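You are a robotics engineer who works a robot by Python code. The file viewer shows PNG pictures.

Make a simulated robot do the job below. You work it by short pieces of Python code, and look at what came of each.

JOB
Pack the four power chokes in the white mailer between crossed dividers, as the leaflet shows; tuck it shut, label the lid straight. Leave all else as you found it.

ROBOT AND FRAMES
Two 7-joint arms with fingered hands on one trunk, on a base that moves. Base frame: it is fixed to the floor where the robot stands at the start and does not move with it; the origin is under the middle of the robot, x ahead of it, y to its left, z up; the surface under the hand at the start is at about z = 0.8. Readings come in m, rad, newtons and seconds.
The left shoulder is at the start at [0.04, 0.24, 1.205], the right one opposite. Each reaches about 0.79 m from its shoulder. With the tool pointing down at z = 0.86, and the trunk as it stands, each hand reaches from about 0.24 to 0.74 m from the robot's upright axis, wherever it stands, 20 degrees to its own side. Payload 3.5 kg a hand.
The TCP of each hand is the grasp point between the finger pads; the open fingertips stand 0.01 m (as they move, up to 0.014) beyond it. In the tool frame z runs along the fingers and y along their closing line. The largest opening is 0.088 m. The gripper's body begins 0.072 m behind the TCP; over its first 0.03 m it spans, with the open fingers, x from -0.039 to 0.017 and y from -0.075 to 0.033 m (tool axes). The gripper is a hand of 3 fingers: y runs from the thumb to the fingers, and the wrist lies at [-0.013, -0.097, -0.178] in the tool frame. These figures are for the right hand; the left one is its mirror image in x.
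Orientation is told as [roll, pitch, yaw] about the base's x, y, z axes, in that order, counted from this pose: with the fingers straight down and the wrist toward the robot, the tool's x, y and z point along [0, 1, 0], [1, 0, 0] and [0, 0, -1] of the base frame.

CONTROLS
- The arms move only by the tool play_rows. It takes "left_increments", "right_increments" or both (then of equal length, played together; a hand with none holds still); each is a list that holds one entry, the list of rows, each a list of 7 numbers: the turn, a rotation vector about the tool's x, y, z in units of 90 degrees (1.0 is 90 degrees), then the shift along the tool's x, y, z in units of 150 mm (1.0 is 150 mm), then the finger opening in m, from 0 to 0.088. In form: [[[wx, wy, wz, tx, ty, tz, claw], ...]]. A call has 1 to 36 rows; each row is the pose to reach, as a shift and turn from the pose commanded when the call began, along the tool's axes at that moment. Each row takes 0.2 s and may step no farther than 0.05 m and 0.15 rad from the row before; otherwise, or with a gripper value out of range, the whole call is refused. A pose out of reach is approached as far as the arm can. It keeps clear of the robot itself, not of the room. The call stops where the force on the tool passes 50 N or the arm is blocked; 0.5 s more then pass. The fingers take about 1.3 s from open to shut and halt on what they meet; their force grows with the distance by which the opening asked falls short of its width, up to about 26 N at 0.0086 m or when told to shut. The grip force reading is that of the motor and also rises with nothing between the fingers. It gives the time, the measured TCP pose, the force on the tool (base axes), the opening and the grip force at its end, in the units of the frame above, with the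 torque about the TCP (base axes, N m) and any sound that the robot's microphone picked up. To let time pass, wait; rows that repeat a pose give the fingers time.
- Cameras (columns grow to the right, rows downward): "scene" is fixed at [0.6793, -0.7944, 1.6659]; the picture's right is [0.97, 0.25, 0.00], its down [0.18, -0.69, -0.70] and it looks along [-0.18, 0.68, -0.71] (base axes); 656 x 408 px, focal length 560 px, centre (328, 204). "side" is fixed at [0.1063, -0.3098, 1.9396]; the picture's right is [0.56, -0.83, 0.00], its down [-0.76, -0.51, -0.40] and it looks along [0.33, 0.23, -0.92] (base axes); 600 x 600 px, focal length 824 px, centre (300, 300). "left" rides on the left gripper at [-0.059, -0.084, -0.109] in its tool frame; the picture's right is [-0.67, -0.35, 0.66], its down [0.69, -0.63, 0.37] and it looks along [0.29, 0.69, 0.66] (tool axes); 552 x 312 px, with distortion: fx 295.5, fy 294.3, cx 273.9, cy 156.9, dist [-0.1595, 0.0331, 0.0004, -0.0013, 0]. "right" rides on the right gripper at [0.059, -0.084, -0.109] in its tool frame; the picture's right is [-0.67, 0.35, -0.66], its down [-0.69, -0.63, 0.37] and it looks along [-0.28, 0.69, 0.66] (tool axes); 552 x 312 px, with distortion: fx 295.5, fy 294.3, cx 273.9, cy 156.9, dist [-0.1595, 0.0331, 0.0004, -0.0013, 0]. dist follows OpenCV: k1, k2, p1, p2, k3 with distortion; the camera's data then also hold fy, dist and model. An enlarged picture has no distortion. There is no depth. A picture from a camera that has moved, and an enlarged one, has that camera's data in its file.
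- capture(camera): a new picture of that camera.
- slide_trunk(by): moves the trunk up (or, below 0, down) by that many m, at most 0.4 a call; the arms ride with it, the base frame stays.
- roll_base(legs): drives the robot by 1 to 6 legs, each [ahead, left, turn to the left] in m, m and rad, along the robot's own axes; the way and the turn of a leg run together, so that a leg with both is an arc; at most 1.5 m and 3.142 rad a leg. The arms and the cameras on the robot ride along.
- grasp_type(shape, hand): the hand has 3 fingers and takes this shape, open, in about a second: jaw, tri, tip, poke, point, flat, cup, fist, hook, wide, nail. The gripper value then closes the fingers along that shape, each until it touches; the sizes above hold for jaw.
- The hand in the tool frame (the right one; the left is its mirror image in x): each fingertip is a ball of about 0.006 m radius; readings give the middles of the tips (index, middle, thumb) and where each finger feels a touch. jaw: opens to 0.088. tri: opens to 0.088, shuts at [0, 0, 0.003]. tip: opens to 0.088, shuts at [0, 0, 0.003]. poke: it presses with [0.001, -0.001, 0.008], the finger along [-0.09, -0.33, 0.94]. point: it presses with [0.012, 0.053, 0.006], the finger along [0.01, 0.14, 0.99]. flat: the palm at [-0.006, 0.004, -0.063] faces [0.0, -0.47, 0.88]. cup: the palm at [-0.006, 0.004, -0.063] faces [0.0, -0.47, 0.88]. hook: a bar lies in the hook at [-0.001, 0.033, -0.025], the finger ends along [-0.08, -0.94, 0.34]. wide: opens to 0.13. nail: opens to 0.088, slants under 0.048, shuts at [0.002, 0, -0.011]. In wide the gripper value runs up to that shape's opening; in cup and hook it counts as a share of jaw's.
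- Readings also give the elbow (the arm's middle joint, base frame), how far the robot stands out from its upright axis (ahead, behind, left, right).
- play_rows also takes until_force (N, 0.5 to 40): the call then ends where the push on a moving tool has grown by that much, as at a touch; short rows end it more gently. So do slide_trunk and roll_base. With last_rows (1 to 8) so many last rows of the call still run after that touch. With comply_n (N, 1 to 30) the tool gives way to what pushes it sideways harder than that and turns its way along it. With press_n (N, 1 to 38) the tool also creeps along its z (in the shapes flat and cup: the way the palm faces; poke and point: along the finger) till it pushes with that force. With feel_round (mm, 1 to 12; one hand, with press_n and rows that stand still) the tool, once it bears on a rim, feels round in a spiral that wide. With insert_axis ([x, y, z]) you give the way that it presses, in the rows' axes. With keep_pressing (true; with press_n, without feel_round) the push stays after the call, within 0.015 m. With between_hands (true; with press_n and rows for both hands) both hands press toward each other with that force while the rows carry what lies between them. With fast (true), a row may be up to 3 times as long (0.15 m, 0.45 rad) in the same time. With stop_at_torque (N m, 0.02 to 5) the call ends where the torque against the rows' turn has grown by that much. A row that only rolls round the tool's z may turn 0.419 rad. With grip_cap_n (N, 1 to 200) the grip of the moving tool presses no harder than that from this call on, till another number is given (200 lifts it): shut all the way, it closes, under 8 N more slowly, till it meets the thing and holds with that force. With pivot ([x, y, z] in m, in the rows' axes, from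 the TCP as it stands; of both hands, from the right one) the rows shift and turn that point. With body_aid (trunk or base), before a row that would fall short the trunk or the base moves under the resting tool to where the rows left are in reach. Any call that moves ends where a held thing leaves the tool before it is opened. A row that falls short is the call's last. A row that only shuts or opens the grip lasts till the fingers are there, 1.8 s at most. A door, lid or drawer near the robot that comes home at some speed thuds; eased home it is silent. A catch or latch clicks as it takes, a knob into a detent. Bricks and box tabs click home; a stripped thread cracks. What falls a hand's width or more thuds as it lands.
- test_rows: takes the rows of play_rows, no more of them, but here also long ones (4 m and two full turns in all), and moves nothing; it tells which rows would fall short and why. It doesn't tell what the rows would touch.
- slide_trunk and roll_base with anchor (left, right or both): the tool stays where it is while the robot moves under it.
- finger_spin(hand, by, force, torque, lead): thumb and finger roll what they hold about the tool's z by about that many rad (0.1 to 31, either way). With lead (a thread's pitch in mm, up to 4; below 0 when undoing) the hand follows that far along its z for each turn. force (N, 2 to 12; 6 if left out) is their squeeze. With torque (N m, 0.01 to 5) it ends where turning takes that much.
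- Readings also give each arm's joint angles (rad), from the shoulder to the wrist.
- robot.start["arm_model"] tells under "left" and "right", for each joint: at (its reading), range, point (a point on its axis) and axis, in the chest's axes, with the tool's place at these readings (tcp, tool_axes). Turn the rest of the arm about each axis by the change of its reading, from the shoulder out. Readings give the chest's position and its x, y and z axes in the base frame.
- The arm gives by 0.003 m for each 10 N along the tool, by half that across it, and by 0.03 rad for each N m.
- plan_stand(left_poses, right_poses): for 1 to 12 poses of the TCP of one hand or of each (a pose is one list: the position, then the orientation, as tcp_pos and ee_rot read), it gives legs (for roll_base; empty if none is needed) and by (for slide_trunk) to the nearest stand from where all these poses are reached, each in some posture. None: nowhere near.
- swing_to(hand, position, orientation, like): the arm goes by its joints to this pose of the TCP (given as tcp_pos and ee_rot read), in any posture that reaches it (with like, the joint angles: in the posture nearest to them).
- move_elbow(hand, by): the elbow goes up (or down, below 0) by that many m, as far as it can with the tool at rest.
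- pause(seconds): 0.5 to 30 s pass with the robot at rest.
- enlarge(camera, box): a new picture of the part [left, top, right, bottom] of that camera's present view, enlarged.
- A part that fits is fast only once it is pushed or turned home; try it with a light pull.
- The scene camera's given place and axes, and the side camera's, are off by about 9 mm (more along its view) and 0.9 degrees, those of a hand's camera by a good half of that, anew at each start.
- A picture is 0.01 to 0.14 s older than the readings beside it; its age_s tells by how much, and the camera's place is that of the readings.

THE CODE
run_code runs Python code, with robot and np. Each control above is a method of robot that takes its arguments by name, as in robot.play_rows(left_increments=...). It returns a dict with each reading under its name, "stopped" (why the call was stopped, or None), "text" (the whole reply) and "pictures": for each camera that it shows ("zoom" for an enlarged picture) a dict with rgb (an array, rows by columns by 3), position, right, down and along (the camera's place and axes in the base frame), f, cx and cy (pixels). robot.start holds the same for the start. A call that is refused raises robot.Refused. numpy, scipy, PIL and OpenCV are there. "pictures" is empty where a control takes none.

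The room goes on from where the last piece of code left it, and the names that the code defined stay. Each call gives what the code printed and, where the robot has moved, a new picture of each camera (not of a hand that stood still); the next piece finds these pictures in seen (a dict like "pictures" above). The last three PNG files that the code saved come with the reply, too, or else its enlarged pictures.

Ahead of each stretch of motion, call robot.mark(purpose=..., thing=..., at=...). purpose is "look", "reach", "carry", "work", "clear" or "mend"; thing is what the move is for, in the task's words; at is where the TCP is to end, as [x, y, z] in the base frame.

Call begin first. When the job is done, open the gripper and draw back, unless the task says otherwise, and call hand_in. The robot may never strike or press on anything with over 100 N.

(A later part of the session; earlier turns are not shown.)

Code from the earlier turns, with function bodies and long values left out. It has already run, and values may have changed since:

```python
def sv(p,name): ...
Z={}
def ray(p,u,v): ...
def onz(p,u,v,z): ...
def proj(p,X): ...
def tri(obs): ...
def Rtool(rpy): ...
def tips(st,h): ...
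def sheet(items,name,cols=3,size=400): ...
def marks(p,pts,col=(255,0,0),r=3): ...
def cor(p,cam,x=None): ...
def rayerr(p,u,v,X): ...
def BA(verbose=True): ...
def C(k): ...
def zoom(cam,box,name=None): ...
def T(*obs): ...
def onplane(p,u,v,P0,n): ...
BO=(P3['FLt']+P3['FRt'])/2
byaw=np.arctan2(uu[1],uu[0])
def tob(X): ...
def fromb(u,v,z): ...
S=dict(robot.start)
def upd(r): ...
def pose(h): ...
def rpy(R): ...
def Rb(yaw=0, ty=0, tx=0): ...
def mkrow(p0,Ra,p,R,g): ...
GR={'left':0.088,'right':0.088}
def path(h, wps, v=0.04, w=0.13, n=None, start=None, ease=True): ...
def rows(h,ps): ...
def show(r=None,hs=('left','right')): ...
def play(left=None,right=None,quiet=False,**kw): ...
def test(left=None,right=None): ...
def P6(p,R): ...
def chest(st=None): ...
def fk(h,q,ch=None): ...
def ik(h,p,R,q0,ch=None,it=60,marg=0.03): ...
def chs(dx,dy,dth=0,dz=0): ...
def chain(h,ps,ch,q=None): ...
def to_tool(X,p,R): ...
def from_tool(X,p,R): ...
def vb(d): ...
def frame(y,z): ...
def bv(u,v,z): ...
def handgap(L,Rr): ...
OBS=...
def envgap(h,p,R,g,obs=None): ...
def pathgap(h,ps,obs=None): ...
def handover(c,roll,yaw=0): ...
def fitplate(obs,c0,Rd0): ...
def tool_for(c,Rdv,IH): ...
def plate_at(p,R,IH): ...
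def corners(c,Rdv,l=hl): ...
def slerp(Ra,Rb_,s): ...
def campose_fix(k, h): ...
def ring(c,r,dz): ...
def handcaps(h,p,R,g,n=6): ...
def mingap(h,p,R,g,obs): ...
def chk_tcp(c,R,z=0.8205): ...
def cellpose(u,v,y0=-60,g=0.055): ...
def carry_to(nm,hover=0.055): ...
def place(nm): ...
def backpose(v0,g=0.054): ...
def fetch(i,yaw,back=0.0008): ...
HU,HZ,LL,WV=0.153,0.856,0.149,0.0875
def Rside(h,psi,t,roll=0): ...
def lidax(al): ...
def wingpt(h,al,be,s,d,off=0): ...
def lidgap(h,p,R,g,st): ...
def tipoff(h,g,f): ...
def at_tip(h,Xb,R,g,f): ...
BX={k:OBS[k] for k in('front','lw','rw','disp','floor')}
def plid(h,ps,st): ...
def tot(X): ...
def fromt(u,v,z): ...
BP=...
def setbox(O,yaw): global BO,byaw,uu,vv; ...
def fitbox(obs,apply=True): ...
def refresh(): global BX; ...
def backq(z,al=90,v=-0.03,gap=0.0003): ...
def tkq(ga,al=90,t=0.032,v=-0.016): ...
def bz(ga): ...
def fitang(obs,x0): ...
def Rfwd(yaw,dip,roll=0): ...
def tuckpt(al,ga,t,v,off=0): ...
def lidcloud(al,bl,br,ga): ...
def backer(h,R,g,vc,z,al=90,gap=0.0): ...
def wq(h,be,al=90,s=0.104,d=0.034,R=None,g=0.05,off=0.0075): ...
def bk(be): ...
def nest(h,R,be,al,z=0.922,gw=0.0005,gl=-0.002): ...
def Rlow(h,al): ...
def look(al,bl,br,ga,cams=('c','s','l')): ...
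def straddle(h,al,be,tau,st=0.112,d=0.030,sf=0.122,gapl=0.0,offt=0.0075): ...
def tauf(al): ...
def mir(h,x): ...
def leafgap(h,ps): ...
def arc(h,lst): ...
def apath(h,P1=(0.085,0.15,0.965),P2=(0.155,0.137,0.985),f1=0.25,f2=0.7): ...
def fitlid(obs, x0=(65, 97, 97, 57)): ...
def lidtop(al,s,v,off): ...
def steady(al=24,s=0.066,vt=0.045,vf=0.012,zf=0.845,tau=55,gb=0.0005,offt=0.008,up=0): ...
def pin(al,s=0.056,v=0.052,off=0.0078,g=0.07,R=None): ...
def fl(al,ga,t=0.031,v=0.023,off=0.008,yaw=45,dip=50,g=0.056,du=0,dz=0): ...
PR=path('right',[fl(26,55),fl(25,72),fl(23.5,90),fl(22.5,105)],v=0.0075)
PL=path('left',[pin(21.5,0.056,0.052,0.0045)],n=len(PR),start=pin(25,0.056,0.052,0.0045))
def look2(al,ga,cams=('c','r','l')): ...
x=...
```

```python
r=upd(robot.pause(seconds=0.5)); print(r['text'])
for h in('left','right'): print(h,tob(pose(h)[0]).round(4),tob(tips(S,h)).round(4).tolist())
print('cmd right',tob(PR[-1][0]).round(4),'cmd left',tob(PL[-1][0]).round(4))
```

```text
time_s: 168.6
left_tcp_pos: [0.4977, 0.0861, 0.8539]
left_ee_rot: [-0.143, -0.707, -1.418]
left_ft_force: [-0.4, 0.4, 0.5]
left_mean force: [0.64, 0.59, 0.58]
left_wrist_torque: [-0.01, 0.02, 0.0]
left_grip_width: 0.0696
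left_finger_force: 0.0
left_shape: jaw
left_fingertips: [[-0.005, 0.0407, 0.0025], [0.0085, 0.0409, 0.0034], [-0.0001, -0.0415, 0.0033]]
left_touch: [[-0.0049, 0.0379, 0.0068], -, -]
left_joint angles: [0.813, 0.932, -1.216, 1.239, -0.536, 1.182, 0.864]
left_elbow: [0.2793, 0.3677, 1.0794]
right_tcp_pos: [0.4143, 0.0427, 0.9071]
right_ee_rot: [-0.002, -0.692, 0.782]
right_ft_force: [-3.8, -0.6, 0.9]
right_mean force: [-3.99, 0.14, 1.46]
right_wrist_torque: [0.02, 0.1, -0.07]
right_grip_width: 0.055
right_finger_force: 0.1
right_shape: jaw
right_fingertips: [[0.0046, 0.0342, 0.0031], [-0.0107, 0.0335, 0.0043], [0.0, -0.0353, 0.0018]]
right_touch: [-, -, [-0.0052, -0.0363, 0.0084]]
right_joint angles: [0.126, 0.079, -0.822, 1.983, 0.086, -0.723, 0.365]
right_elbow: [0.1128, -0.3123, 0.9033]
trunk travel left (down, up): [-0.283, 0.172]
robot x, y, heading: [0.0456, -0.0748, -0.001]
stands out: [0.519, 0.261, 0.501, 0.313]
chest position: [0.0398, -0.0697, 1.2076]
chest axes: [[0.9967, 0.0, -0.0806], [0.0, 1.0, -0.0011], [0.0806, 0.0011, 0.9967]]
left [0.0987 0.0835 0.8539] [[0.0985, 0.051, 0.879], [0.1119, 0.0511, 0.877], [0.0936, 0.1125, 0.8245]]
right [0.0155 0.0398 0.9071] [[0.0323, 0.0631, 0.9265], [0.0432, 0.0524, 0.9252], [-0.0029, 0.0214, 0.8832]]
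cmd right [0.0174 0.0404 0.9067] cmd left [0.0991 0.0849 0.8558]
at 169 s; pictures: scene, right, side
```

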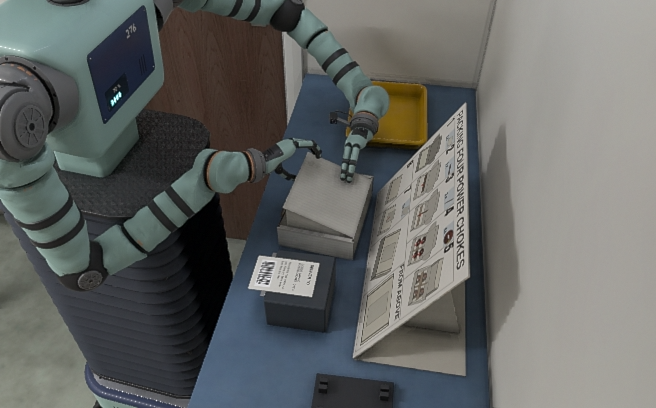

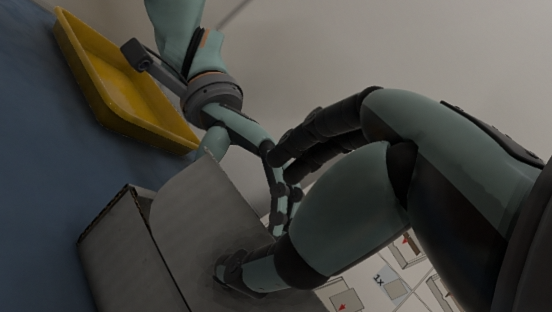

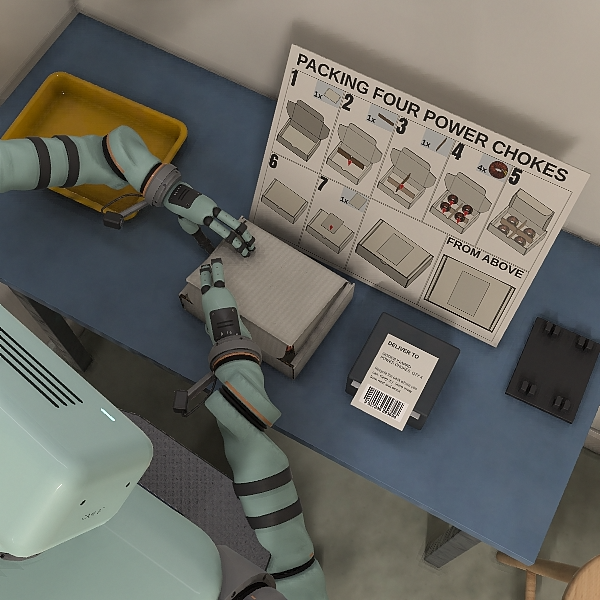

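```python
def inc(h,ds,g=None,steps=None):
    # ds: cumulative shifts in the box frame (m) from the commanded pose; linear rows between them
    R=pose(h)[1]; out=[]; a=np.zeros(3); g=GR[h] if g is None else g
    for i,d in enumerate(ds):
        d=np.array(d,float); n=steps[i] if steps else 2
        for k in range(1,n+1): out.append([0,0,0,*(R.T@bv(*(a+(d-a)*k/n))/0.15),g])
        a=d
    return out
def playinc(left=None,right=None,**kw):
    a={}
    if left is not None and right is not None:
        n=max(len(left),len(right)); left=left+[left[-1]]*(n-len(left)); right=right+[right[-1]]*(n-len(right))
    if left is not None: a['left_increments']=[[list(map(float,x)) for x in left]]; GR['left']=float(left[-1][6])
    if right is not None: a['right_increments']=[[list(map(float,x)) for x in right]]; GR['right']=float(right[-1][6])
    r=upd(robot.play_rows(**a,**kw)); show(r); return r
IR=inc('right',[(-0.004,0,-0.0115),(-0.0025,0,-0.004),(0.0045,0,-0.0055),(0.0045,0,-0.0055)],steps=[3,2,3,2])
IL=inc('left',[(0,0,0),(0.0003,0.0005,0.001)],steps=[2,2])
robot.mark(purpose='mend',thing='tuck flap caught on the front wall',at=list(map(float,pose('right')[0]+bv(0.0045,0,-0.0055))))
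playinc(left=IL,right=IR)
print(tob(tips(S,'right'))[2].round(4),tob(tips(S,'left'))[0].round(4))
zoom('left',[360,0,500,140],'l_u0'); zoom('scene',[265,185,325,250],'c_u0'); zoom('side',[250,300,330,390],'s_u0')
```

```text
stopped: None t 171.1
left box [0.0994 0.0844 0.8553] pos [0.4984 0.087  0.8553] rpy [ -8.2 -40.5 -81.2] F [0.2, 0.0, 0.1] w 0.0695 gf 0.1
right box [0.0212 0.0391 0.9019] pos [0.42   0.042  0.9019] rpy [ -0.1 -39.6  44.9] F [-3.5, 0.9, 1.0] w 0.0563 gf 0.0
  | left_mean force: [0.41, -0.17, 0.64]
  | right_mean force: [-3.44, 0.43, 0.67]
  | right_touch: [-, -, [-0.0051, -0.0384, 0.0082]]
  | left joints allow a turn about the tool's z of: [6.283, -3.84]
  | right joints allow a turn about the tool's z of: [0.175, -2.094]
[0.0018 0.0212 0.8762] [0.0992 0.0519 0.8804]
at 171 s; pictures: scene, right, side, l_u0.png, c_u0.png, s_u0.png
```

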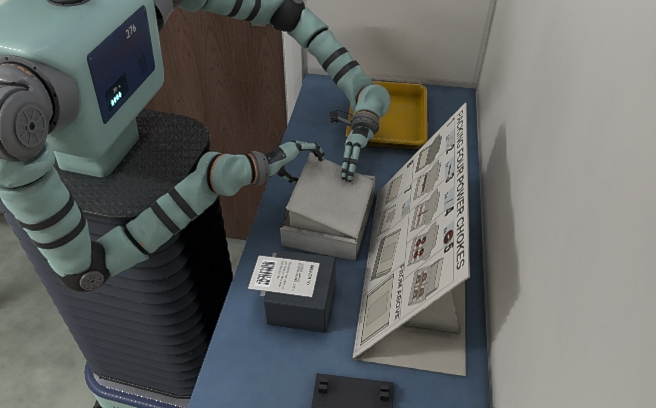

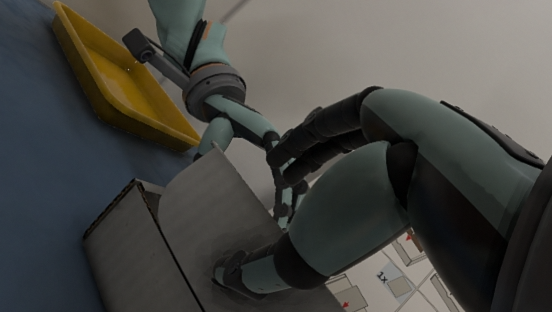

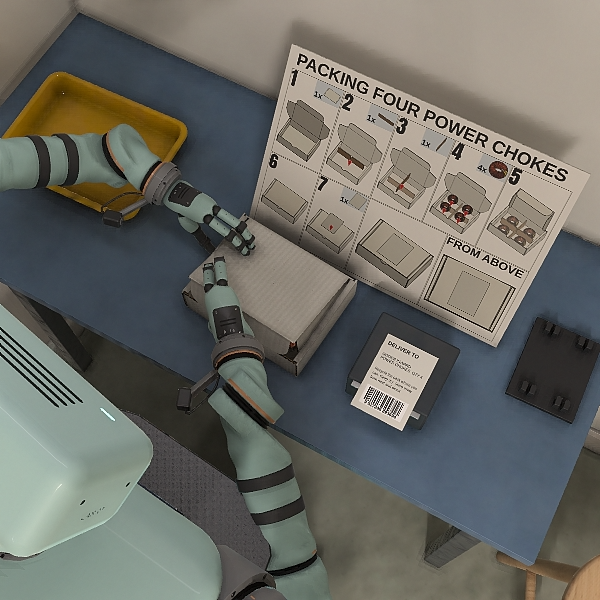

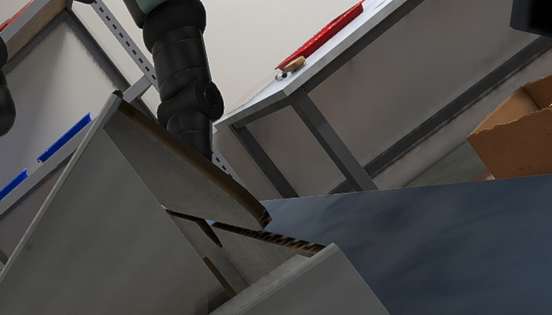

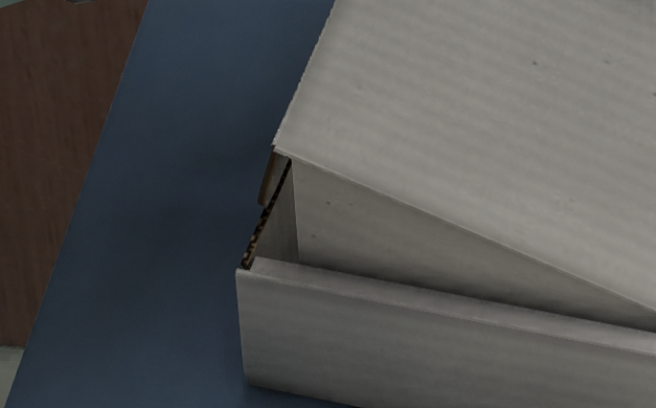

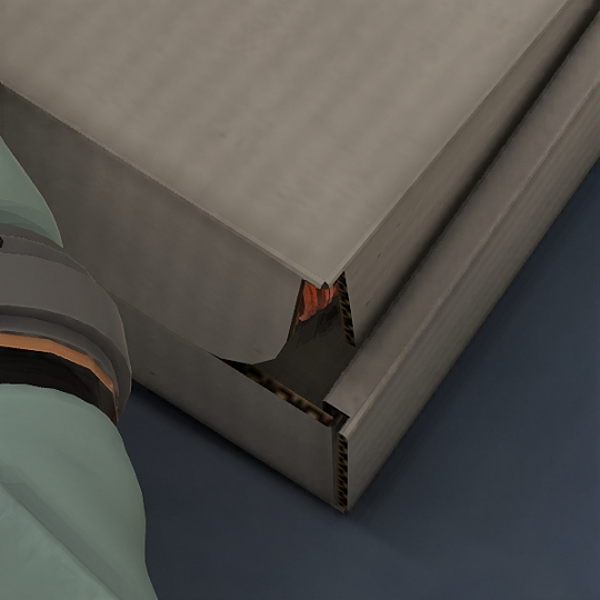

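```python
zoom('side',[215,195,275,255],'s_u1'); zoom('scene',[335,160,395,270],'c_u1')
fitbox([('FRt','c_u0',237,270),('FRb','c_u0',248,383),('FRt','s_u0',346,436),('FRb','s_u0',346,511),('FLt','l_u0',333,244)]); refresh(); BX['back']=OBS['back']
x=fitlid([('TR','c_u0',275,146),('TR','s_u0',326,287),('TL','l_u0',118,92)],x0=(18,88,88,95))
for k in('s_u1','c_u1'):
    pts=[fromb(*BP[n]) for n in('BLt','BRt','BRb')]+[fromb(0.155,0.0993,0.801)]+[fromt(0.191+0.139*a,0.105,0.8+0.24*a) for a in(0,0.1,0.2,0.3)]+[fromt(0.191,v,0.8) for v in(0.08,0.05,0,-0.05,-0.1)]
    marks(C(k),pts).save(k+'.png')
print('leaflet foot in box frame',tob([fromt(0.191,v,0.8) for v in(0.105,0.05,0)]).round(4))
def Rleft(el,fw=0):
    e=np.radians(el); y=np.array([0.03,-np.cos(e),np.sin(e)]); z=np.array([-0.03,-np.sin(e),-np.cos(e)]); return frame(bv(*y),bv(*z))
for el in(22,28):
    R=Rleft(el); q=(at_tip('left',(0.1495,0.043,0.8575),R,0.07,'i'),R,0.07)
    print(el,[tob(q[0]+R@tipoff('left',0.07,f)).round(4).tolist() for f in'imt'],leafgap('left',[q]),envgap('left',*q,obs=BX))
```

```text
box [0.4054 0.0024] yaw -0.07 res [-0.3 -0.1  0.8  0.9 -0.8 -0.1 -0.1  0.3 -0.4 -0.4]
centre moved by [0.023 0.01  0.   ]
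al,bl,br,ga [18.2 88.  88.  95. ] res [ 0.3  0.9 -0.3 -0.5 -0.8  0.9]
leaflet foot in box frame [[ 0.1585  0.1032  0.8   ]
 [ 0.1637  0.0485  0.8   ]
 [ 0.1685 -0.0013  0.8   ]]
22 [[0.1495, 0.043, 0.8575], [0.1635, 0.0432, 0.857], [0.1521, 0.1195, 0.8275]] (np.float64(0.018), 8) {'front': 0.136, 'lw': 0.013, 'rw': 0.124, 'floor': 0.018, 'disp': 0.189, 'back': -0.005}
28 [[0.1495, 0.043, 0.8575], [0.1635, 0.0432, 0.8569], [0.1521, 0.1159, 0.8197]] (np.float64(0.013), 8) {'front': 0.135, 'lw': 0.009, 'rw': 0.125, 'floor': 0.01, 'disp': 0.19, 'back': -0.005}
at 171 s; pictures: s_u1.png, c_u1.png
```

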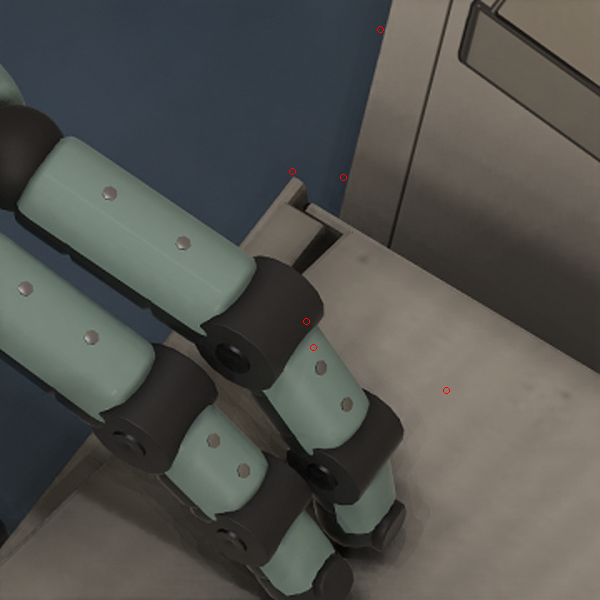

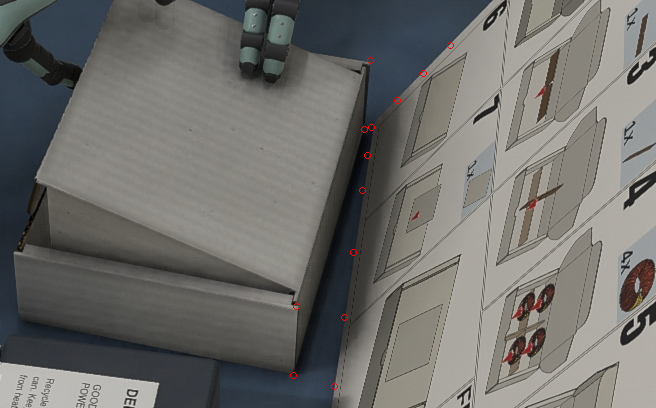

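```python
R25=Rleft(25); Rl0=pose('left')[1]
def lq(X,R,g=0.07): return (at_tip('left',X,R,g,'i'),R,g)
w=[lq((0.104,0.050,0.886),slerp(Rl0,R25,0.2)),lq((0.140,0.044,0.875),slerp(Rl0,R25,0.85)),lq((0.1495,0.043,0.8655),R25)]
PL=path('left',w,v=0.016,w=0.07)
print(len(PL),pathgap('left',PL,BX),leafgap('left',PL),[lidgap('left',*q,(19,88,88,95))['lid'][0] for q in PL])
r=robot.test_rows(left_increments=[rows('left',PL)]); print(r['text'][:30])
if r['text'].startswith('every row'):
    robot.mark(purpose='mend',thing='steady the mailer at its back wall',at=list(map(float,PL[-1][0])))
    play(left=PL); tp=tob(tips(S,'left')); print(tp.round(4).tolist())
    d=np.array([0.1495-tp[0][0],0,0]); d[0]=np.clip(d[0],-0.003,0.003)
    dz=0.855-tp[0][2]
    playinc(left=inc('left',[d+[0,0,dz*0.3],d+[0,0,dz]],steps=[1,5]),until_force=4.5)
    print(tob(tips(S,'left')).round(4).tolist(),tob(tips(S,'right'))[2].round(4))
    zoom('scene',[335,160,395,270],'c_u1'); zoom('scene',[265,185,325,250],'c_u0'); zoom('side',[250,300,330,390],'s_u0')
```

```text
6 {'front': 0.086, 'lw': 0.008, 'rw': 0.126, 'floor': 0.022, 'disp': 0.19, 'back': 0.003} (np.float64(0.019), 8) [2.8, 5.8, 6.8, 6.8, 5.5, 0.6]
every row is in reach
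left fin
stopped: None t 172.7
left box [0.1523 0.0803 0.8517] pos [0.5578 0.0825 0.8517] rpy [ -2.8 -24.9 -88.1] F [0.2, -0.6, 0.6] w 0.0717 gf 0.0
  | right_touch: [-, -, [-0.0048, -0.0376, 0.0086]]
  | left joints allow a turn about the tool's z of: [0.698, -3.665]
[[0.1481, 0.0418, 0.8655], [0.162, 0.0419, 0.8655], [0.1507, 0.1165, 0.8312]]
stopped: stopped in row 6 (left hand): the force on the tool changed by as much as was asked; the commanded pose now lies on the row's line, as far along as the tool got t 174.4
left box [0.1523 0.0819 0.847 ] pos [0.5578 0.0841 0.847 ] rpy [ -2.8 -25.1 -88. ] F [0.1, -0.2, 2.6] w 0.071 gf 0.1
right box [0.0144 0.0394 0.9019] pos [0.4199 0.0418 0.9019] rpy [ -0.3 -39.4  44.8] F [-2.4, -0.6, 0.1] w 0.0554 gf 0.0
  | left_touch: [[-0.0058, 0.0399, 0.0069], -, -]
  | right_touch: [-, -, [-0.0041, -0.0369, 0.0085]]
  | left joints allow a turn about the tool's z of: [0.698, -3.665]
  | stopped in row 6 (left hand): the force on the tool changed by as much as was asked; the commanded pose now lies on the row's line, as far along as the tool got
[[0.1487, 0.043, 0.8616], [0.162, 0.0435, 0.8609], [0.1507, 0.118, 0.8264]] [-0.002   0.0213  0.879 ]
at 174 s; pictures: scene, left, side, c_u1.png, c_u0.png, s_u0.png
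```

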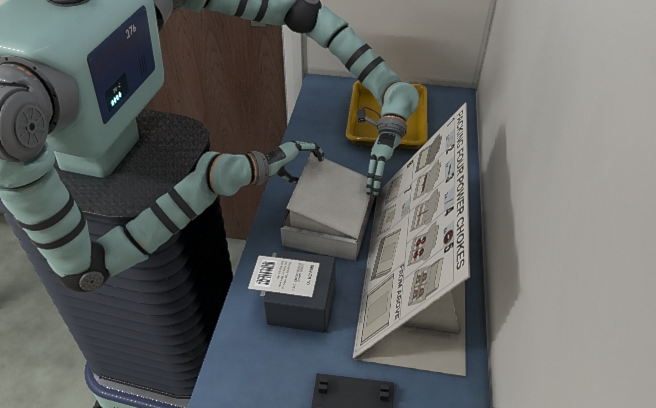

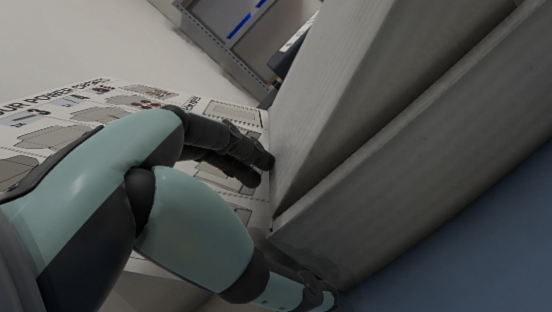

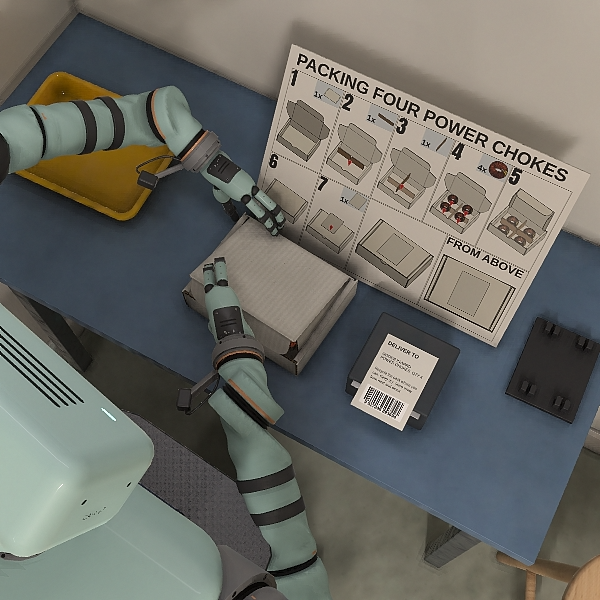

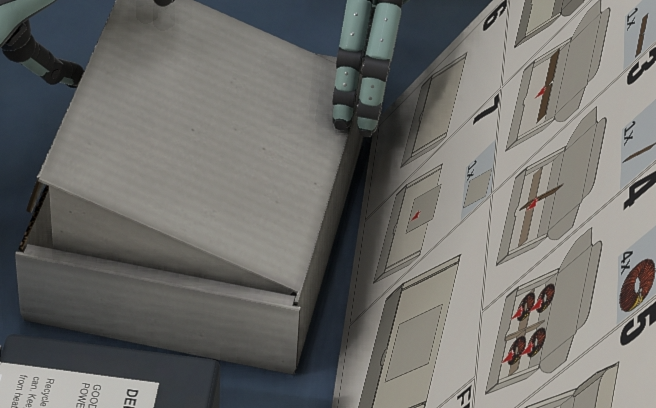

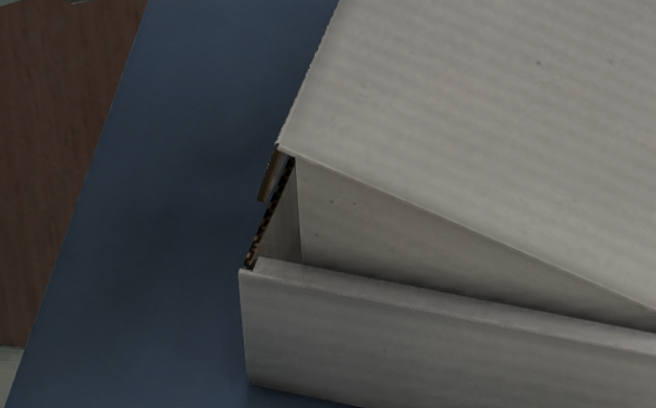

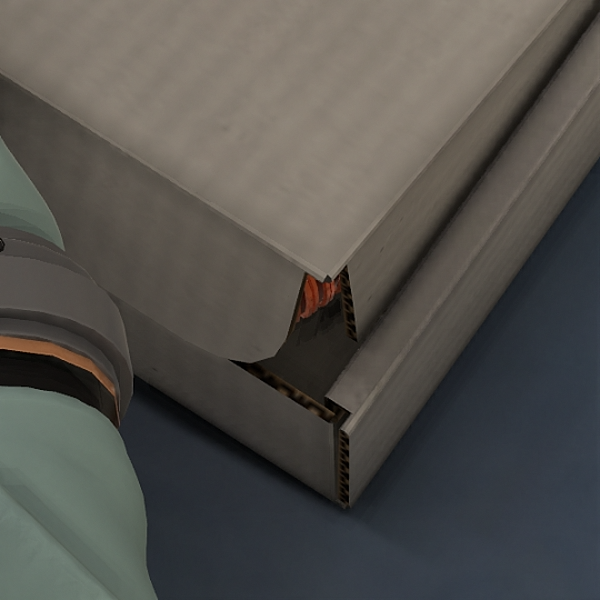

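```python
IL=inc('left',[(-0.0005,0,-0.0025)],steps=[2])
IR=inc('right',[(0,0,0),(0.0075,0,0.003),(0.0075,0,0.003)],steps=[2,4,2])
robot.mark(purpose='work',thing='push the tuck flap in behind the front wall',at=list(map(float,pose('right')[0]+bv(0.0075,0,0.003))))
playinc(left=IL,right=IR)
print(tob(tips(S,'right'))[2].round(4),tob(tips(S,'left')).round(4).tolist())
zoom('right',[60,130,330,312],'r_k'); zoom('scene',[265,185,325,250],'c_u0'); zoom('side',[250,300,330,390],'s_u0')
```

```text
stopped: None t 176.4
left box [0.1531 0.0813 0.8454] pos [0.5586 0.0835 0.8454] rpy [ -2.9 -25.4 -87.9] F [2.1, -1.3, 6.7] w 0.0703 gf 0.2
right box [0.022  0.0389 0.9053] pos [0.4275 0.0413 0.9053] rpy [ -0.1 -39.4  44.5] F [-4.3, -0.1, 0.1] w 0.0568 gf 0.1
  | left_mean force: [1.41, -1.04, 5.58]
  | left_touch: [[-0.0067, 0.0425, 0.0069], -, -]
  | right_mean force: [-4.61, 0.04, 0.6]
  | right_touch: [-, -, [-0.0047, -0.0362, 0.0083]]
  | left joints allow a turn about the tool's z of: [0.698, -3.665]
  | right joints allow a turn about the tool's z of: [0.175, -2.094]
[0.0038 0.0213 0.8808] [[0.1496, 0.0424, 0.8603], [0.1629, 0.043, 0.8595], [0.1514, 0.1173, 0.8246]]
at 177 s; pictures: scene, right, side, r_k.png, c_u0.png, s_u0.png
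```

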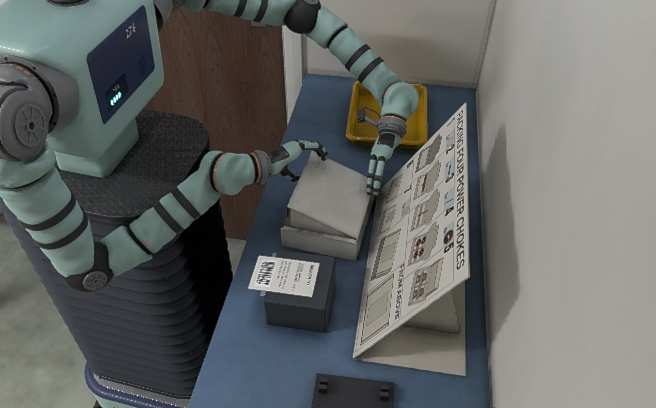

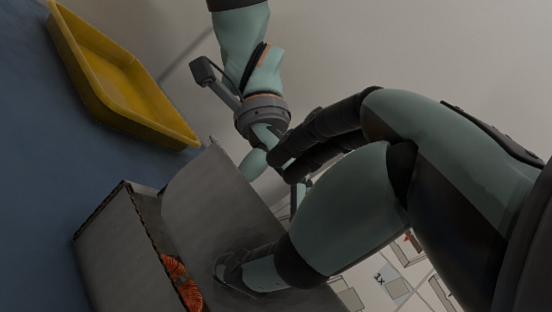

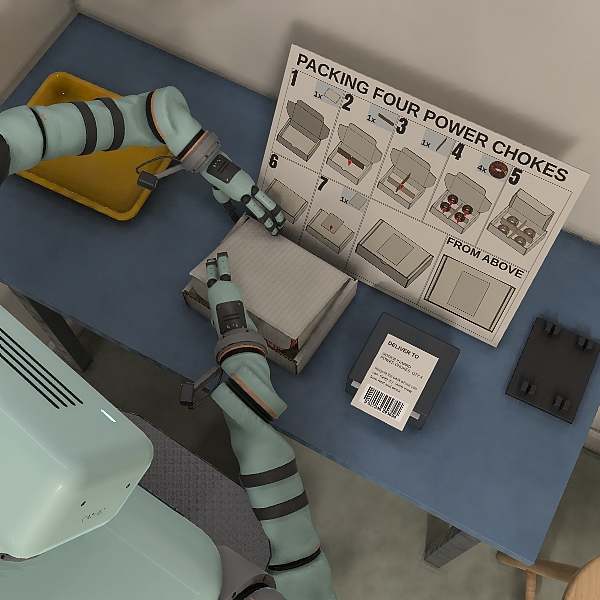

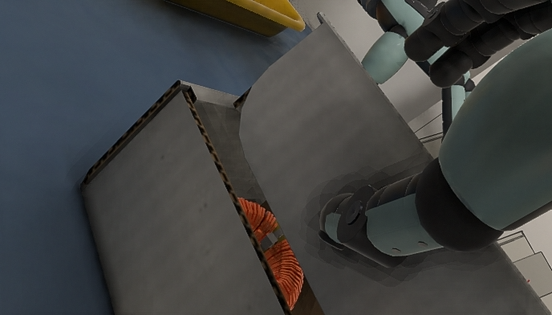

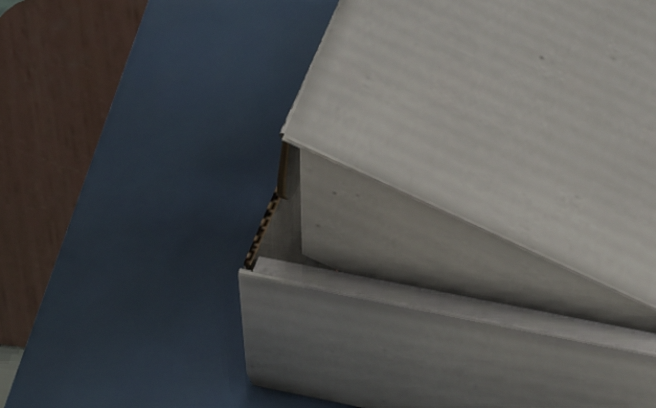

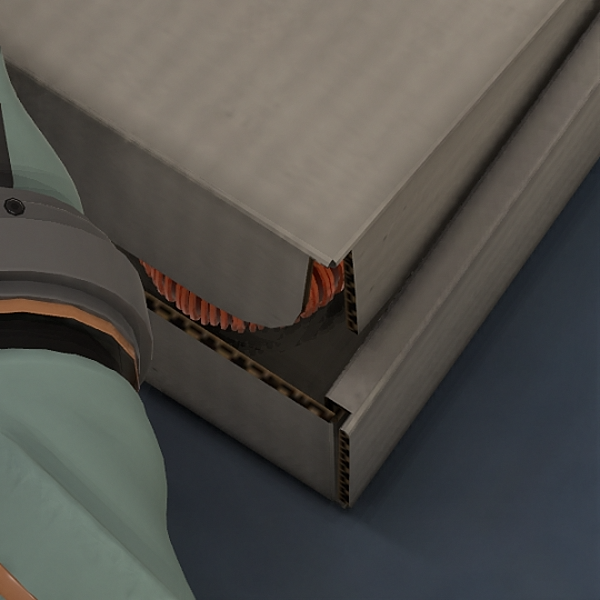

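```python
fitbox([('FRt','c_u0',240,270),('FRb','c_u0',251,383),('FRt','s_u0',349,433),('FRb','s_u0',348,508),('FLt','r_k',178,80)]); refresh(); BX['back']=OBS['back']
x=fitlid([('TR','c_u0',283,133),('TR','s_u0',334,265),('TL','r_k',319,12)],x0=(20,88,88,105))
# tip edge as a line along v: intersect the planes from two cameras
def edge_uz(obs):
    A=[];b=[]
    for k,u,v in obs:
        c=C(k); o=tob(np.array(c['position'])); X=tob(onz(c,u,v,0.80)); d=X-o
        n=np.array([d[2],-d[0]]); n/=np.linalg.norm(n); A.append(n); b.append(n@o[[0,2]])
    s=np.linalg.lstsq(np.array(A),np.array(b),rcond=None)[0]; return s,(np.array(A)@s-b)*1000
print('flap tip',edge_uz([('r_k',262,195),('r_k',300,272),('s_u0',160,272),('s_u0',220,309)]))
print('wall outer top',edge_uz([('r_k',236,214),('r_k',270,285),('s_u0',180,327),('s_u0',280,393)]))
for ga in(102,105,108): print(ga,tuckpt(x[0],ga,0.047,0,0.0015).round(4),tuckpt(x[0],ga,0.028,0,0.008).round(4))
print(tob(tips(S,'right')).round(4).tolist())
```

```text
box [0.4055 0.0024] yaw 0.41 res [-0.4  0.1  0.7  1.2 -0.9 -0.1  0.   0.3  0.1 -0.3]
centre moved by [0.0232 0.0105 0.    ]
al,bl,br,ga [ 20.7  88.   88.  105. ] res [ 0.4  1.1 -0.3 -0.6  0.6  0.3]
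flap tip (array([0.0069, 0.8599]), array([ 0.1974, -0.198 , -0.0647,  0.0656]))
wall outer top (array([0.0004, 0.8541]), array([-0.0563,  0.0561,  0.2543, -0.2541]))
102 [0.005  0.     0.8624] [0.0015 0.     0.8822]
105 [0.0075 0.     0.862 ] [0.0029 0.     0.8816]
108 [0.0099 0.     0.8618] [0.0043 0.     0.881 ]
[[0.0395, 0.0618, 0.9246], [0.0503, 0.051, 0.9233], [0.004, 0.0213, 0.8808]]
at 177 s; pictures: none, as the robot has not moved
```

```python
pr,Rr=pose('right'); g=GR['right']; print(g)
to=tipoff('right',g,'t'); T0=tob(pr+Rr@to); print('nominal thumb',T0.round(4))
def rq(dT,yaw,dip,g=g): 
    R=Rfwd(yaw,dip); return (at_tip('right',T0+np.array(dT),R,g,'t'),R,g)
w=[rq((0.0005,0,-0.006),40,61),rq((-0.0005,0,-0.0115),35,73)]
PR=path('right',w,v=0.005,w=0.06)
print(len(PR),[tob(PR[-1][0]+PR[-1][1]@tipoff('right',g,f)).round(4).tolist() for f in'imt'],lidgap('right',*PR[-1],(16,88,88,103)),envgap('right',*PR[-1],obs=BX)['front'],handgap((*pose('left'),0.07),PR[-1]))
r=robot.test_rows(right_increments=[rows('right',PR)]); print(r['text'][:30])
if r['text'].startswith('every row'):
    robot.mark(purpose='work',thing='lower the lid, tuck flap behind the front wall',at=list(map(float,PR[-1][0])))
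    play(right=PR+[PR[-1]]*2); print(tob(tips(S,'right')).round(4).tolist())
    zoom('right',[60,130,330,312],'r_k'); zoom('scene',[265,185,325,250],'c_u0'); zoom('side',[250,300,330,390],'s_u0')
```

```text
0.056
nominal thumb [0.0043 0.0214 0.8822]
9 [[0.0545, 0.0629, 0.8896], [0.0625, 0.0515, 0.8896], [0.0038, 0.0214, 0.8707]] {'lid': (-2.2, 2), 'wl': (17.5, 2), 'wr': (93.8, 10), 'tuck': (-3.4, 8)} 0.007 0.06070975244970758
every row is in reach
right fi
stopped: None t 179.2
right box [0.0302 0.0409 0.8824] pos [0.4354 0.0435 0.8824] rpy [ -0.1 -17.5  35.3] F [-3.6, 0.9, 2.8] w 0.0547 gf 1.6
  | left_mean force: [1.15, -0.88, 6.24]
  | left_touch: [[-0.006, 0.0412, 0.0085], -, -]
  | right_mean force: [-2.95, 0.83, 2.48]
  | right_touch: [[0.0079, 0.0331, 0.0082], [-0.0056, 0.0314, 0.0103], [-0.0021, -0.034, 0.0042]]
  | right joints allow a turn about the tool's z of: [0.0, -5.236]
[[0.0539, 0.0639, 0.8898], [0.0621, 0.0507, 0.8885], [0.0015, 0.022, 0.8698]]
at 179 s; pictures: scene, right, side, r_k.png, c_u0.png, s_u0.png
```

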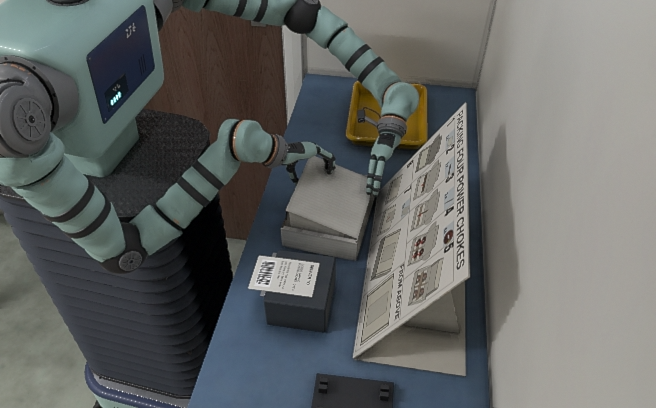

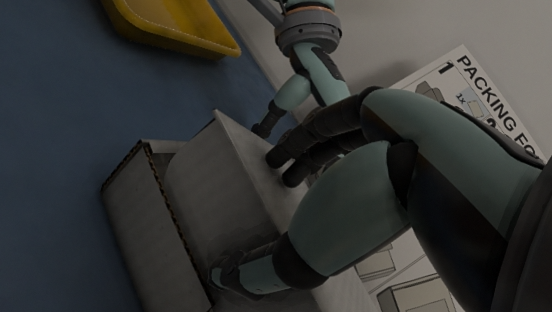

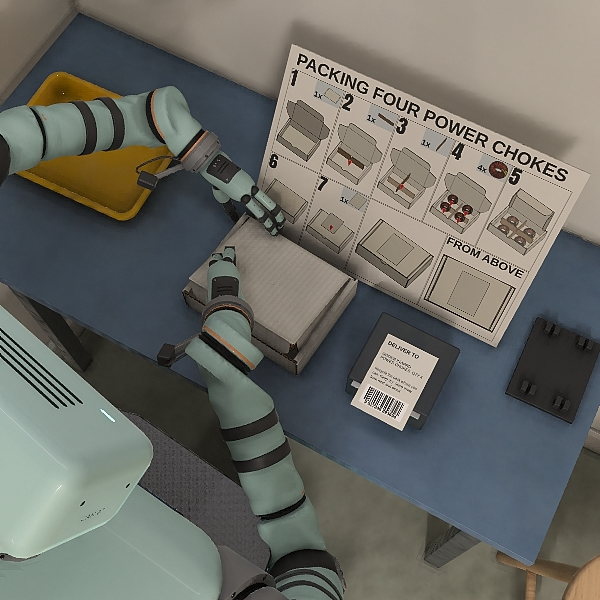

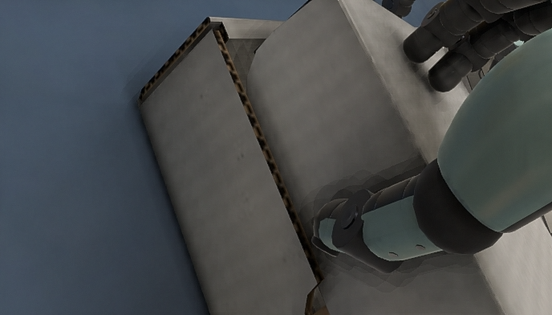

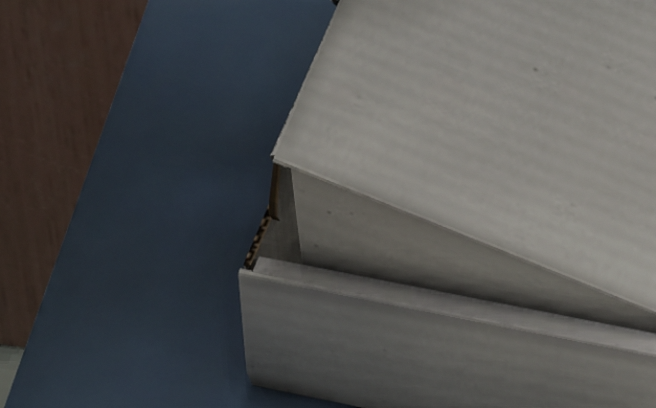

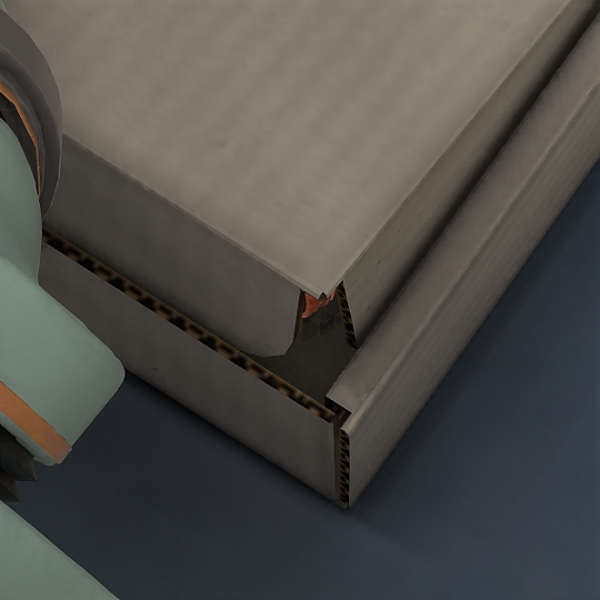

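```python
x=fitlid([('TR','c_u0',274,156),('TR','s_u0',324,298)],x0=(17,88,88,105)); a0=x[0]
pr,Rr=pose('right'); I0=tob(pr+Rr@tipoff('right',0.056,'i')); dl,n=lidax(a0); s0=(I0-[HU,0,HZ])@dl; o0=-(I0-[HU,0,HZ])@n; print(I0.round(4),s0,o0)
def cq(al,off,g): return (at_tip('right',lidtop(al,s0,I0[1],off),Rr,g,'i'),Rr,g)
P1=[cq(a0-0.3,o0,0.065),cq(a0-1.0,o0,0.073)]+[cq(al,o0,0.073) for al in np.linspace(a0-2.2,0,8)]+[cq(0,o0-0.0015*k,0.073) for k in(1,2,3,4)]
print([envgap('right',*q,obs=BX)['front'] for q in P1],tob(P1[-1][0]+Rr@tipoff('right',0.073,'i')).round(4))
r=robot.test_rows(right_increments=[rows('right',P1)]); print(r['text'][:30])
if r['text'].startswith('every row'):
    robot.mark(purpose='work',thing='press the lid shut',at=list(map(float,P1[-5][0])))
    play(right=P1,until_force=12); print(tob(tips(S,'right')).round(4).tolist())
    zoom('right',[60,100,330,312],'r_k'); zoom('scene',[260,165,390,270],'c_u0'); zoom('side',[160,200,370,410],'s_u0')
```

```text
al,bl,br,ga [ 16.4  88.   88.  105. ] res [ 0.4  0.8 -0.3 -0.8]
[0.0547 0.0641 0.8898] 0.10385627498247173 0.0045733450755318355
[0.004, 0.005, 0.005, 0.005, 0.006, 0.006, 0.007, 0.008, 0.008, 0.008, 0.008, 0.008, 0.008, 0.008] [0.0491 0.0641 0.8546]
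every row is in reach
right fi
stopped: None t 182.3
right box [0.018  0.0348 0.8489] pos [0.4232 0.0373 0.8489] rpy [ -0.3 -18.   35.5] F [-0.6, -0.4, 8.5] w 0.0721 gf 0.0
  | left_touch: [[-0.0038, 0.0377, 0.0069], -, -]
  | right_touch: [-, [-0.011, 0.0448, 0.01], -]
  | right joints allow a turn about the tool's z of: [0.349, -5.411]
[[0.0483, 0.063, 0.8595], [0.0568, 0.0519, 0.8587], [-0.0159, 0.011, 0.8335]]
at 182 s; pictures: scene, right, side, r_k.png, c_u0.png, s_u0.png
```

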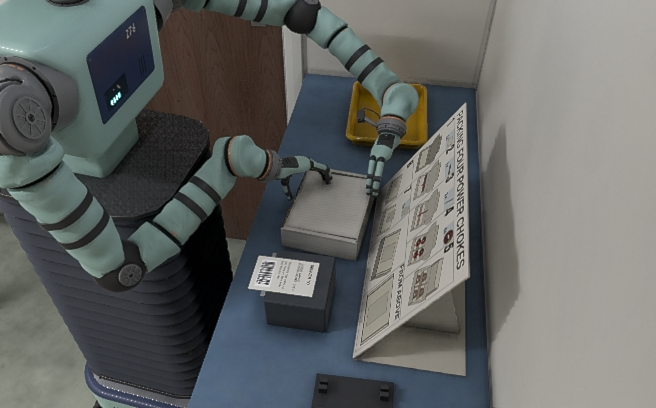

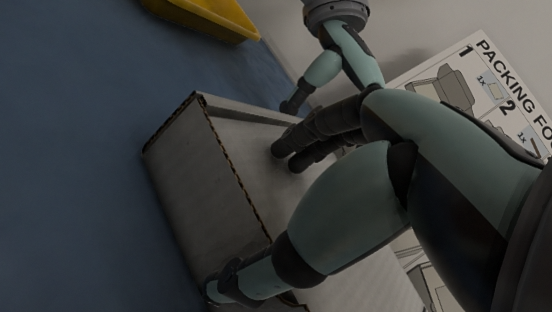

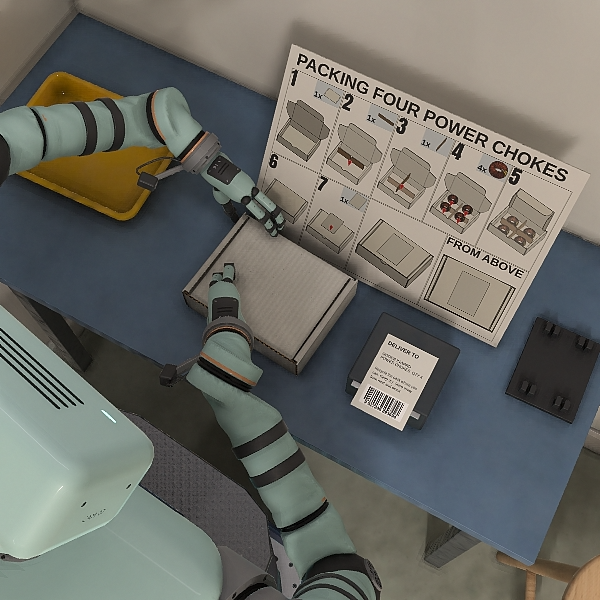

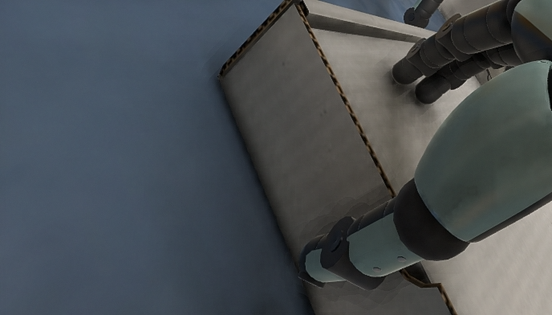

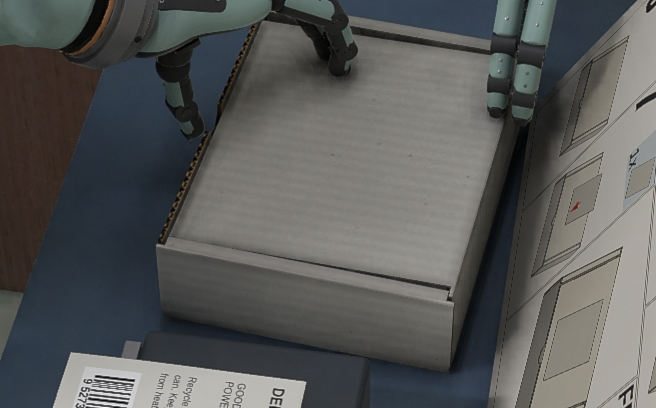

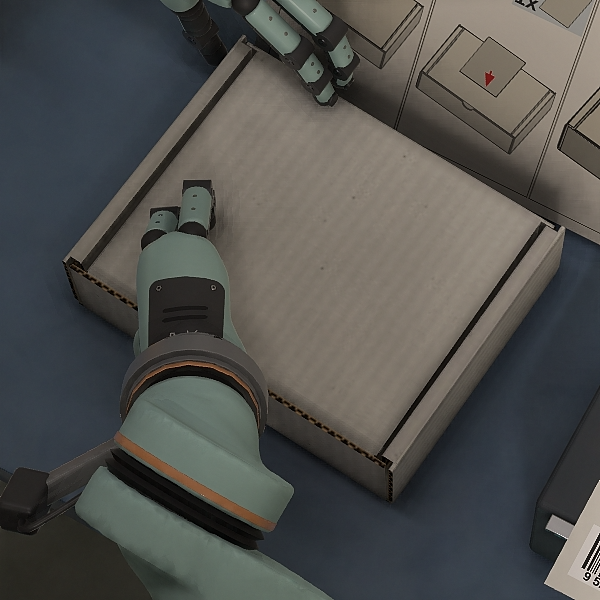

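```python
zoom('scene',[240,243,345,335],'c_lb'); zoom('side',[335,303,470,438],'s_lb'); zoom('side',[340,205,530,350],'s_lf')
def tot_(X): return tot(X)
for k in('c_lb','s_lb'):
    pts=[fromt(u,v,0.877) for u in(-0.005,0.1085) for v in(-0.250,-0.174)]
    marks(C(k),pts).save(k+'.png')
```

```text
at 182 s; pictures: s_lf.png, c_lb.png, s_lb.png
```

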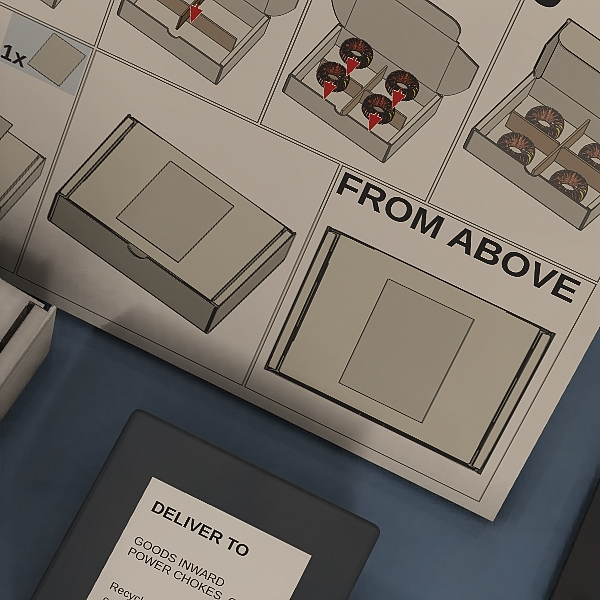

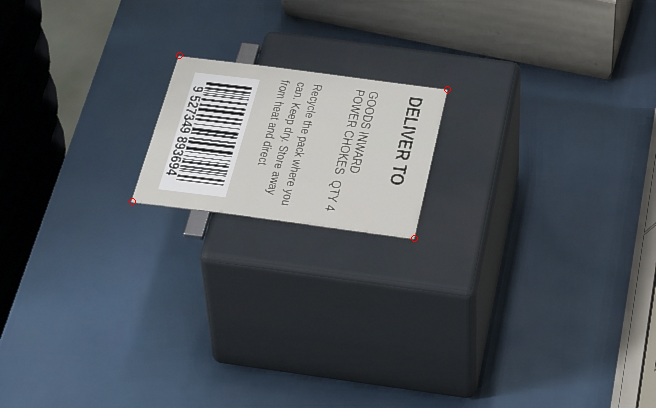

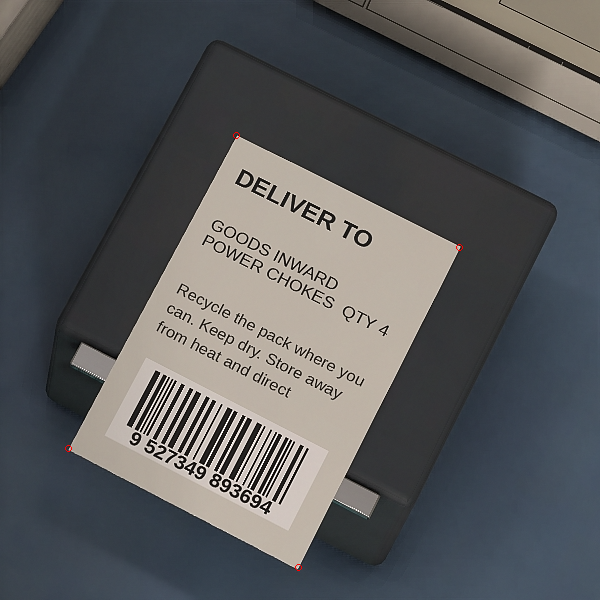

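```python
LB={}
for n,(a,b) in {'NL':((180,56),(69,448)),'FL':((447,89),(237,137)),'FR':((415,239),(460,248)),'NR':((132,203),(301,570)),'barLf':((242,43),(70,365)),'barLb':((258,44),(78,341)),'barRf':((184,232),(374,518)),'barRb':((201,234),(379,495)),'dBR':((473,292),(556,207)),'dBL':((518,62),(212,41)),'dFR':((203,258),(408,507))}.items():
    X=T(('c_lb',*a),('s_lb',*b)); X=X[0] if isinstance(X,tuple) else X; LB[n]=np.array(X); print(n,np.round(X,4),'table',tot(X).round(4),'box',tob(X).round(4))
print('label yaw',np.degrees(np.arctan2(*(LB['FL']+LB['FR']-LB['NL']-LB['NR'])[[1,0]])).round(2))
zoom('side',[160,200,370,410],'s_u0')
x=fitlid([('TR','c_u0',168,238),('TR','s_u0',378,457)],x0=(0,88,88,105))
print(np.round(S['right_joint angles'],2),np.round(S['left_joint angles'],2))
```

```text
NL [ 0.3952 -0.1907  0.8768] table [-0.0049 -0.174   0.8768] box [-0.0117 -0.193   0.8768]
FL [ 0.5079 -0.1804  0.8773] table [ 0.1082 -0.1743  0.8773] box [ 0.101  -0.1835  0.8773]
FR [ 0.5153 -0.2558  0.8766] table [ 0.1086 -0.25    0.8766] box [ 0.1079 -0.2589  0.8766]
NR [ 0.4022 -0.2674  0.8769] table [-0.0052 -0.251   0.8769] box [-0.0053 -0.2697  0.8769]
barLf [ 0.4176 -0.1769  0.8757] table [ 0.0187 -0.1623  0.8757] box [ 0.0108 -0.1793  0.8757]
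barLb [ 0.4247 -0.1753  0.8759] table [ 0.0259 -0.1614  0.8759] box [ 0.0179 -0.1778  0.8759]
barRf [ 0.4273 -0.2771  0.879 ] table [ 0.019 -0.263  0.879] box [ 0.0198 -0.2796  0.879 ]
barRb [ 0.434  -0.2751  0.8779] table [ 0.0259 -0.2616  0.8779] box [ 0.0265 -0.2776  0.8779]
dBR [ 0.5435 -0.2735  0.8759] table [ 0.135  -0.2704  0.8759] box [ 0.136  -0.2769  0.8759]
dBL [ 0.5321 -0.1567  0.8743] table [ 0.1346 -0.1529  0.8743] box [ 0.1255 -0.1599  0.8743]
dFR [ 0.4371 -0.2837  0.8743] table [ 0.0281 -0.2705  0.8743] box [ 0.0296 -0.2863  0.8743]
label yaw 5.56
al,bl,br,ga [ -2.1  88.   88.  105. ] res [ 2.3  0.2 -1.5 -1.1]
[ 0.38  0.09 -0.95  1.84  0.16 -1.26  0.92] [ 1.05  0.8  -1.37  1.   -0.72  1.19  0.99]
at 182 s; pictures: s_u0.png
```

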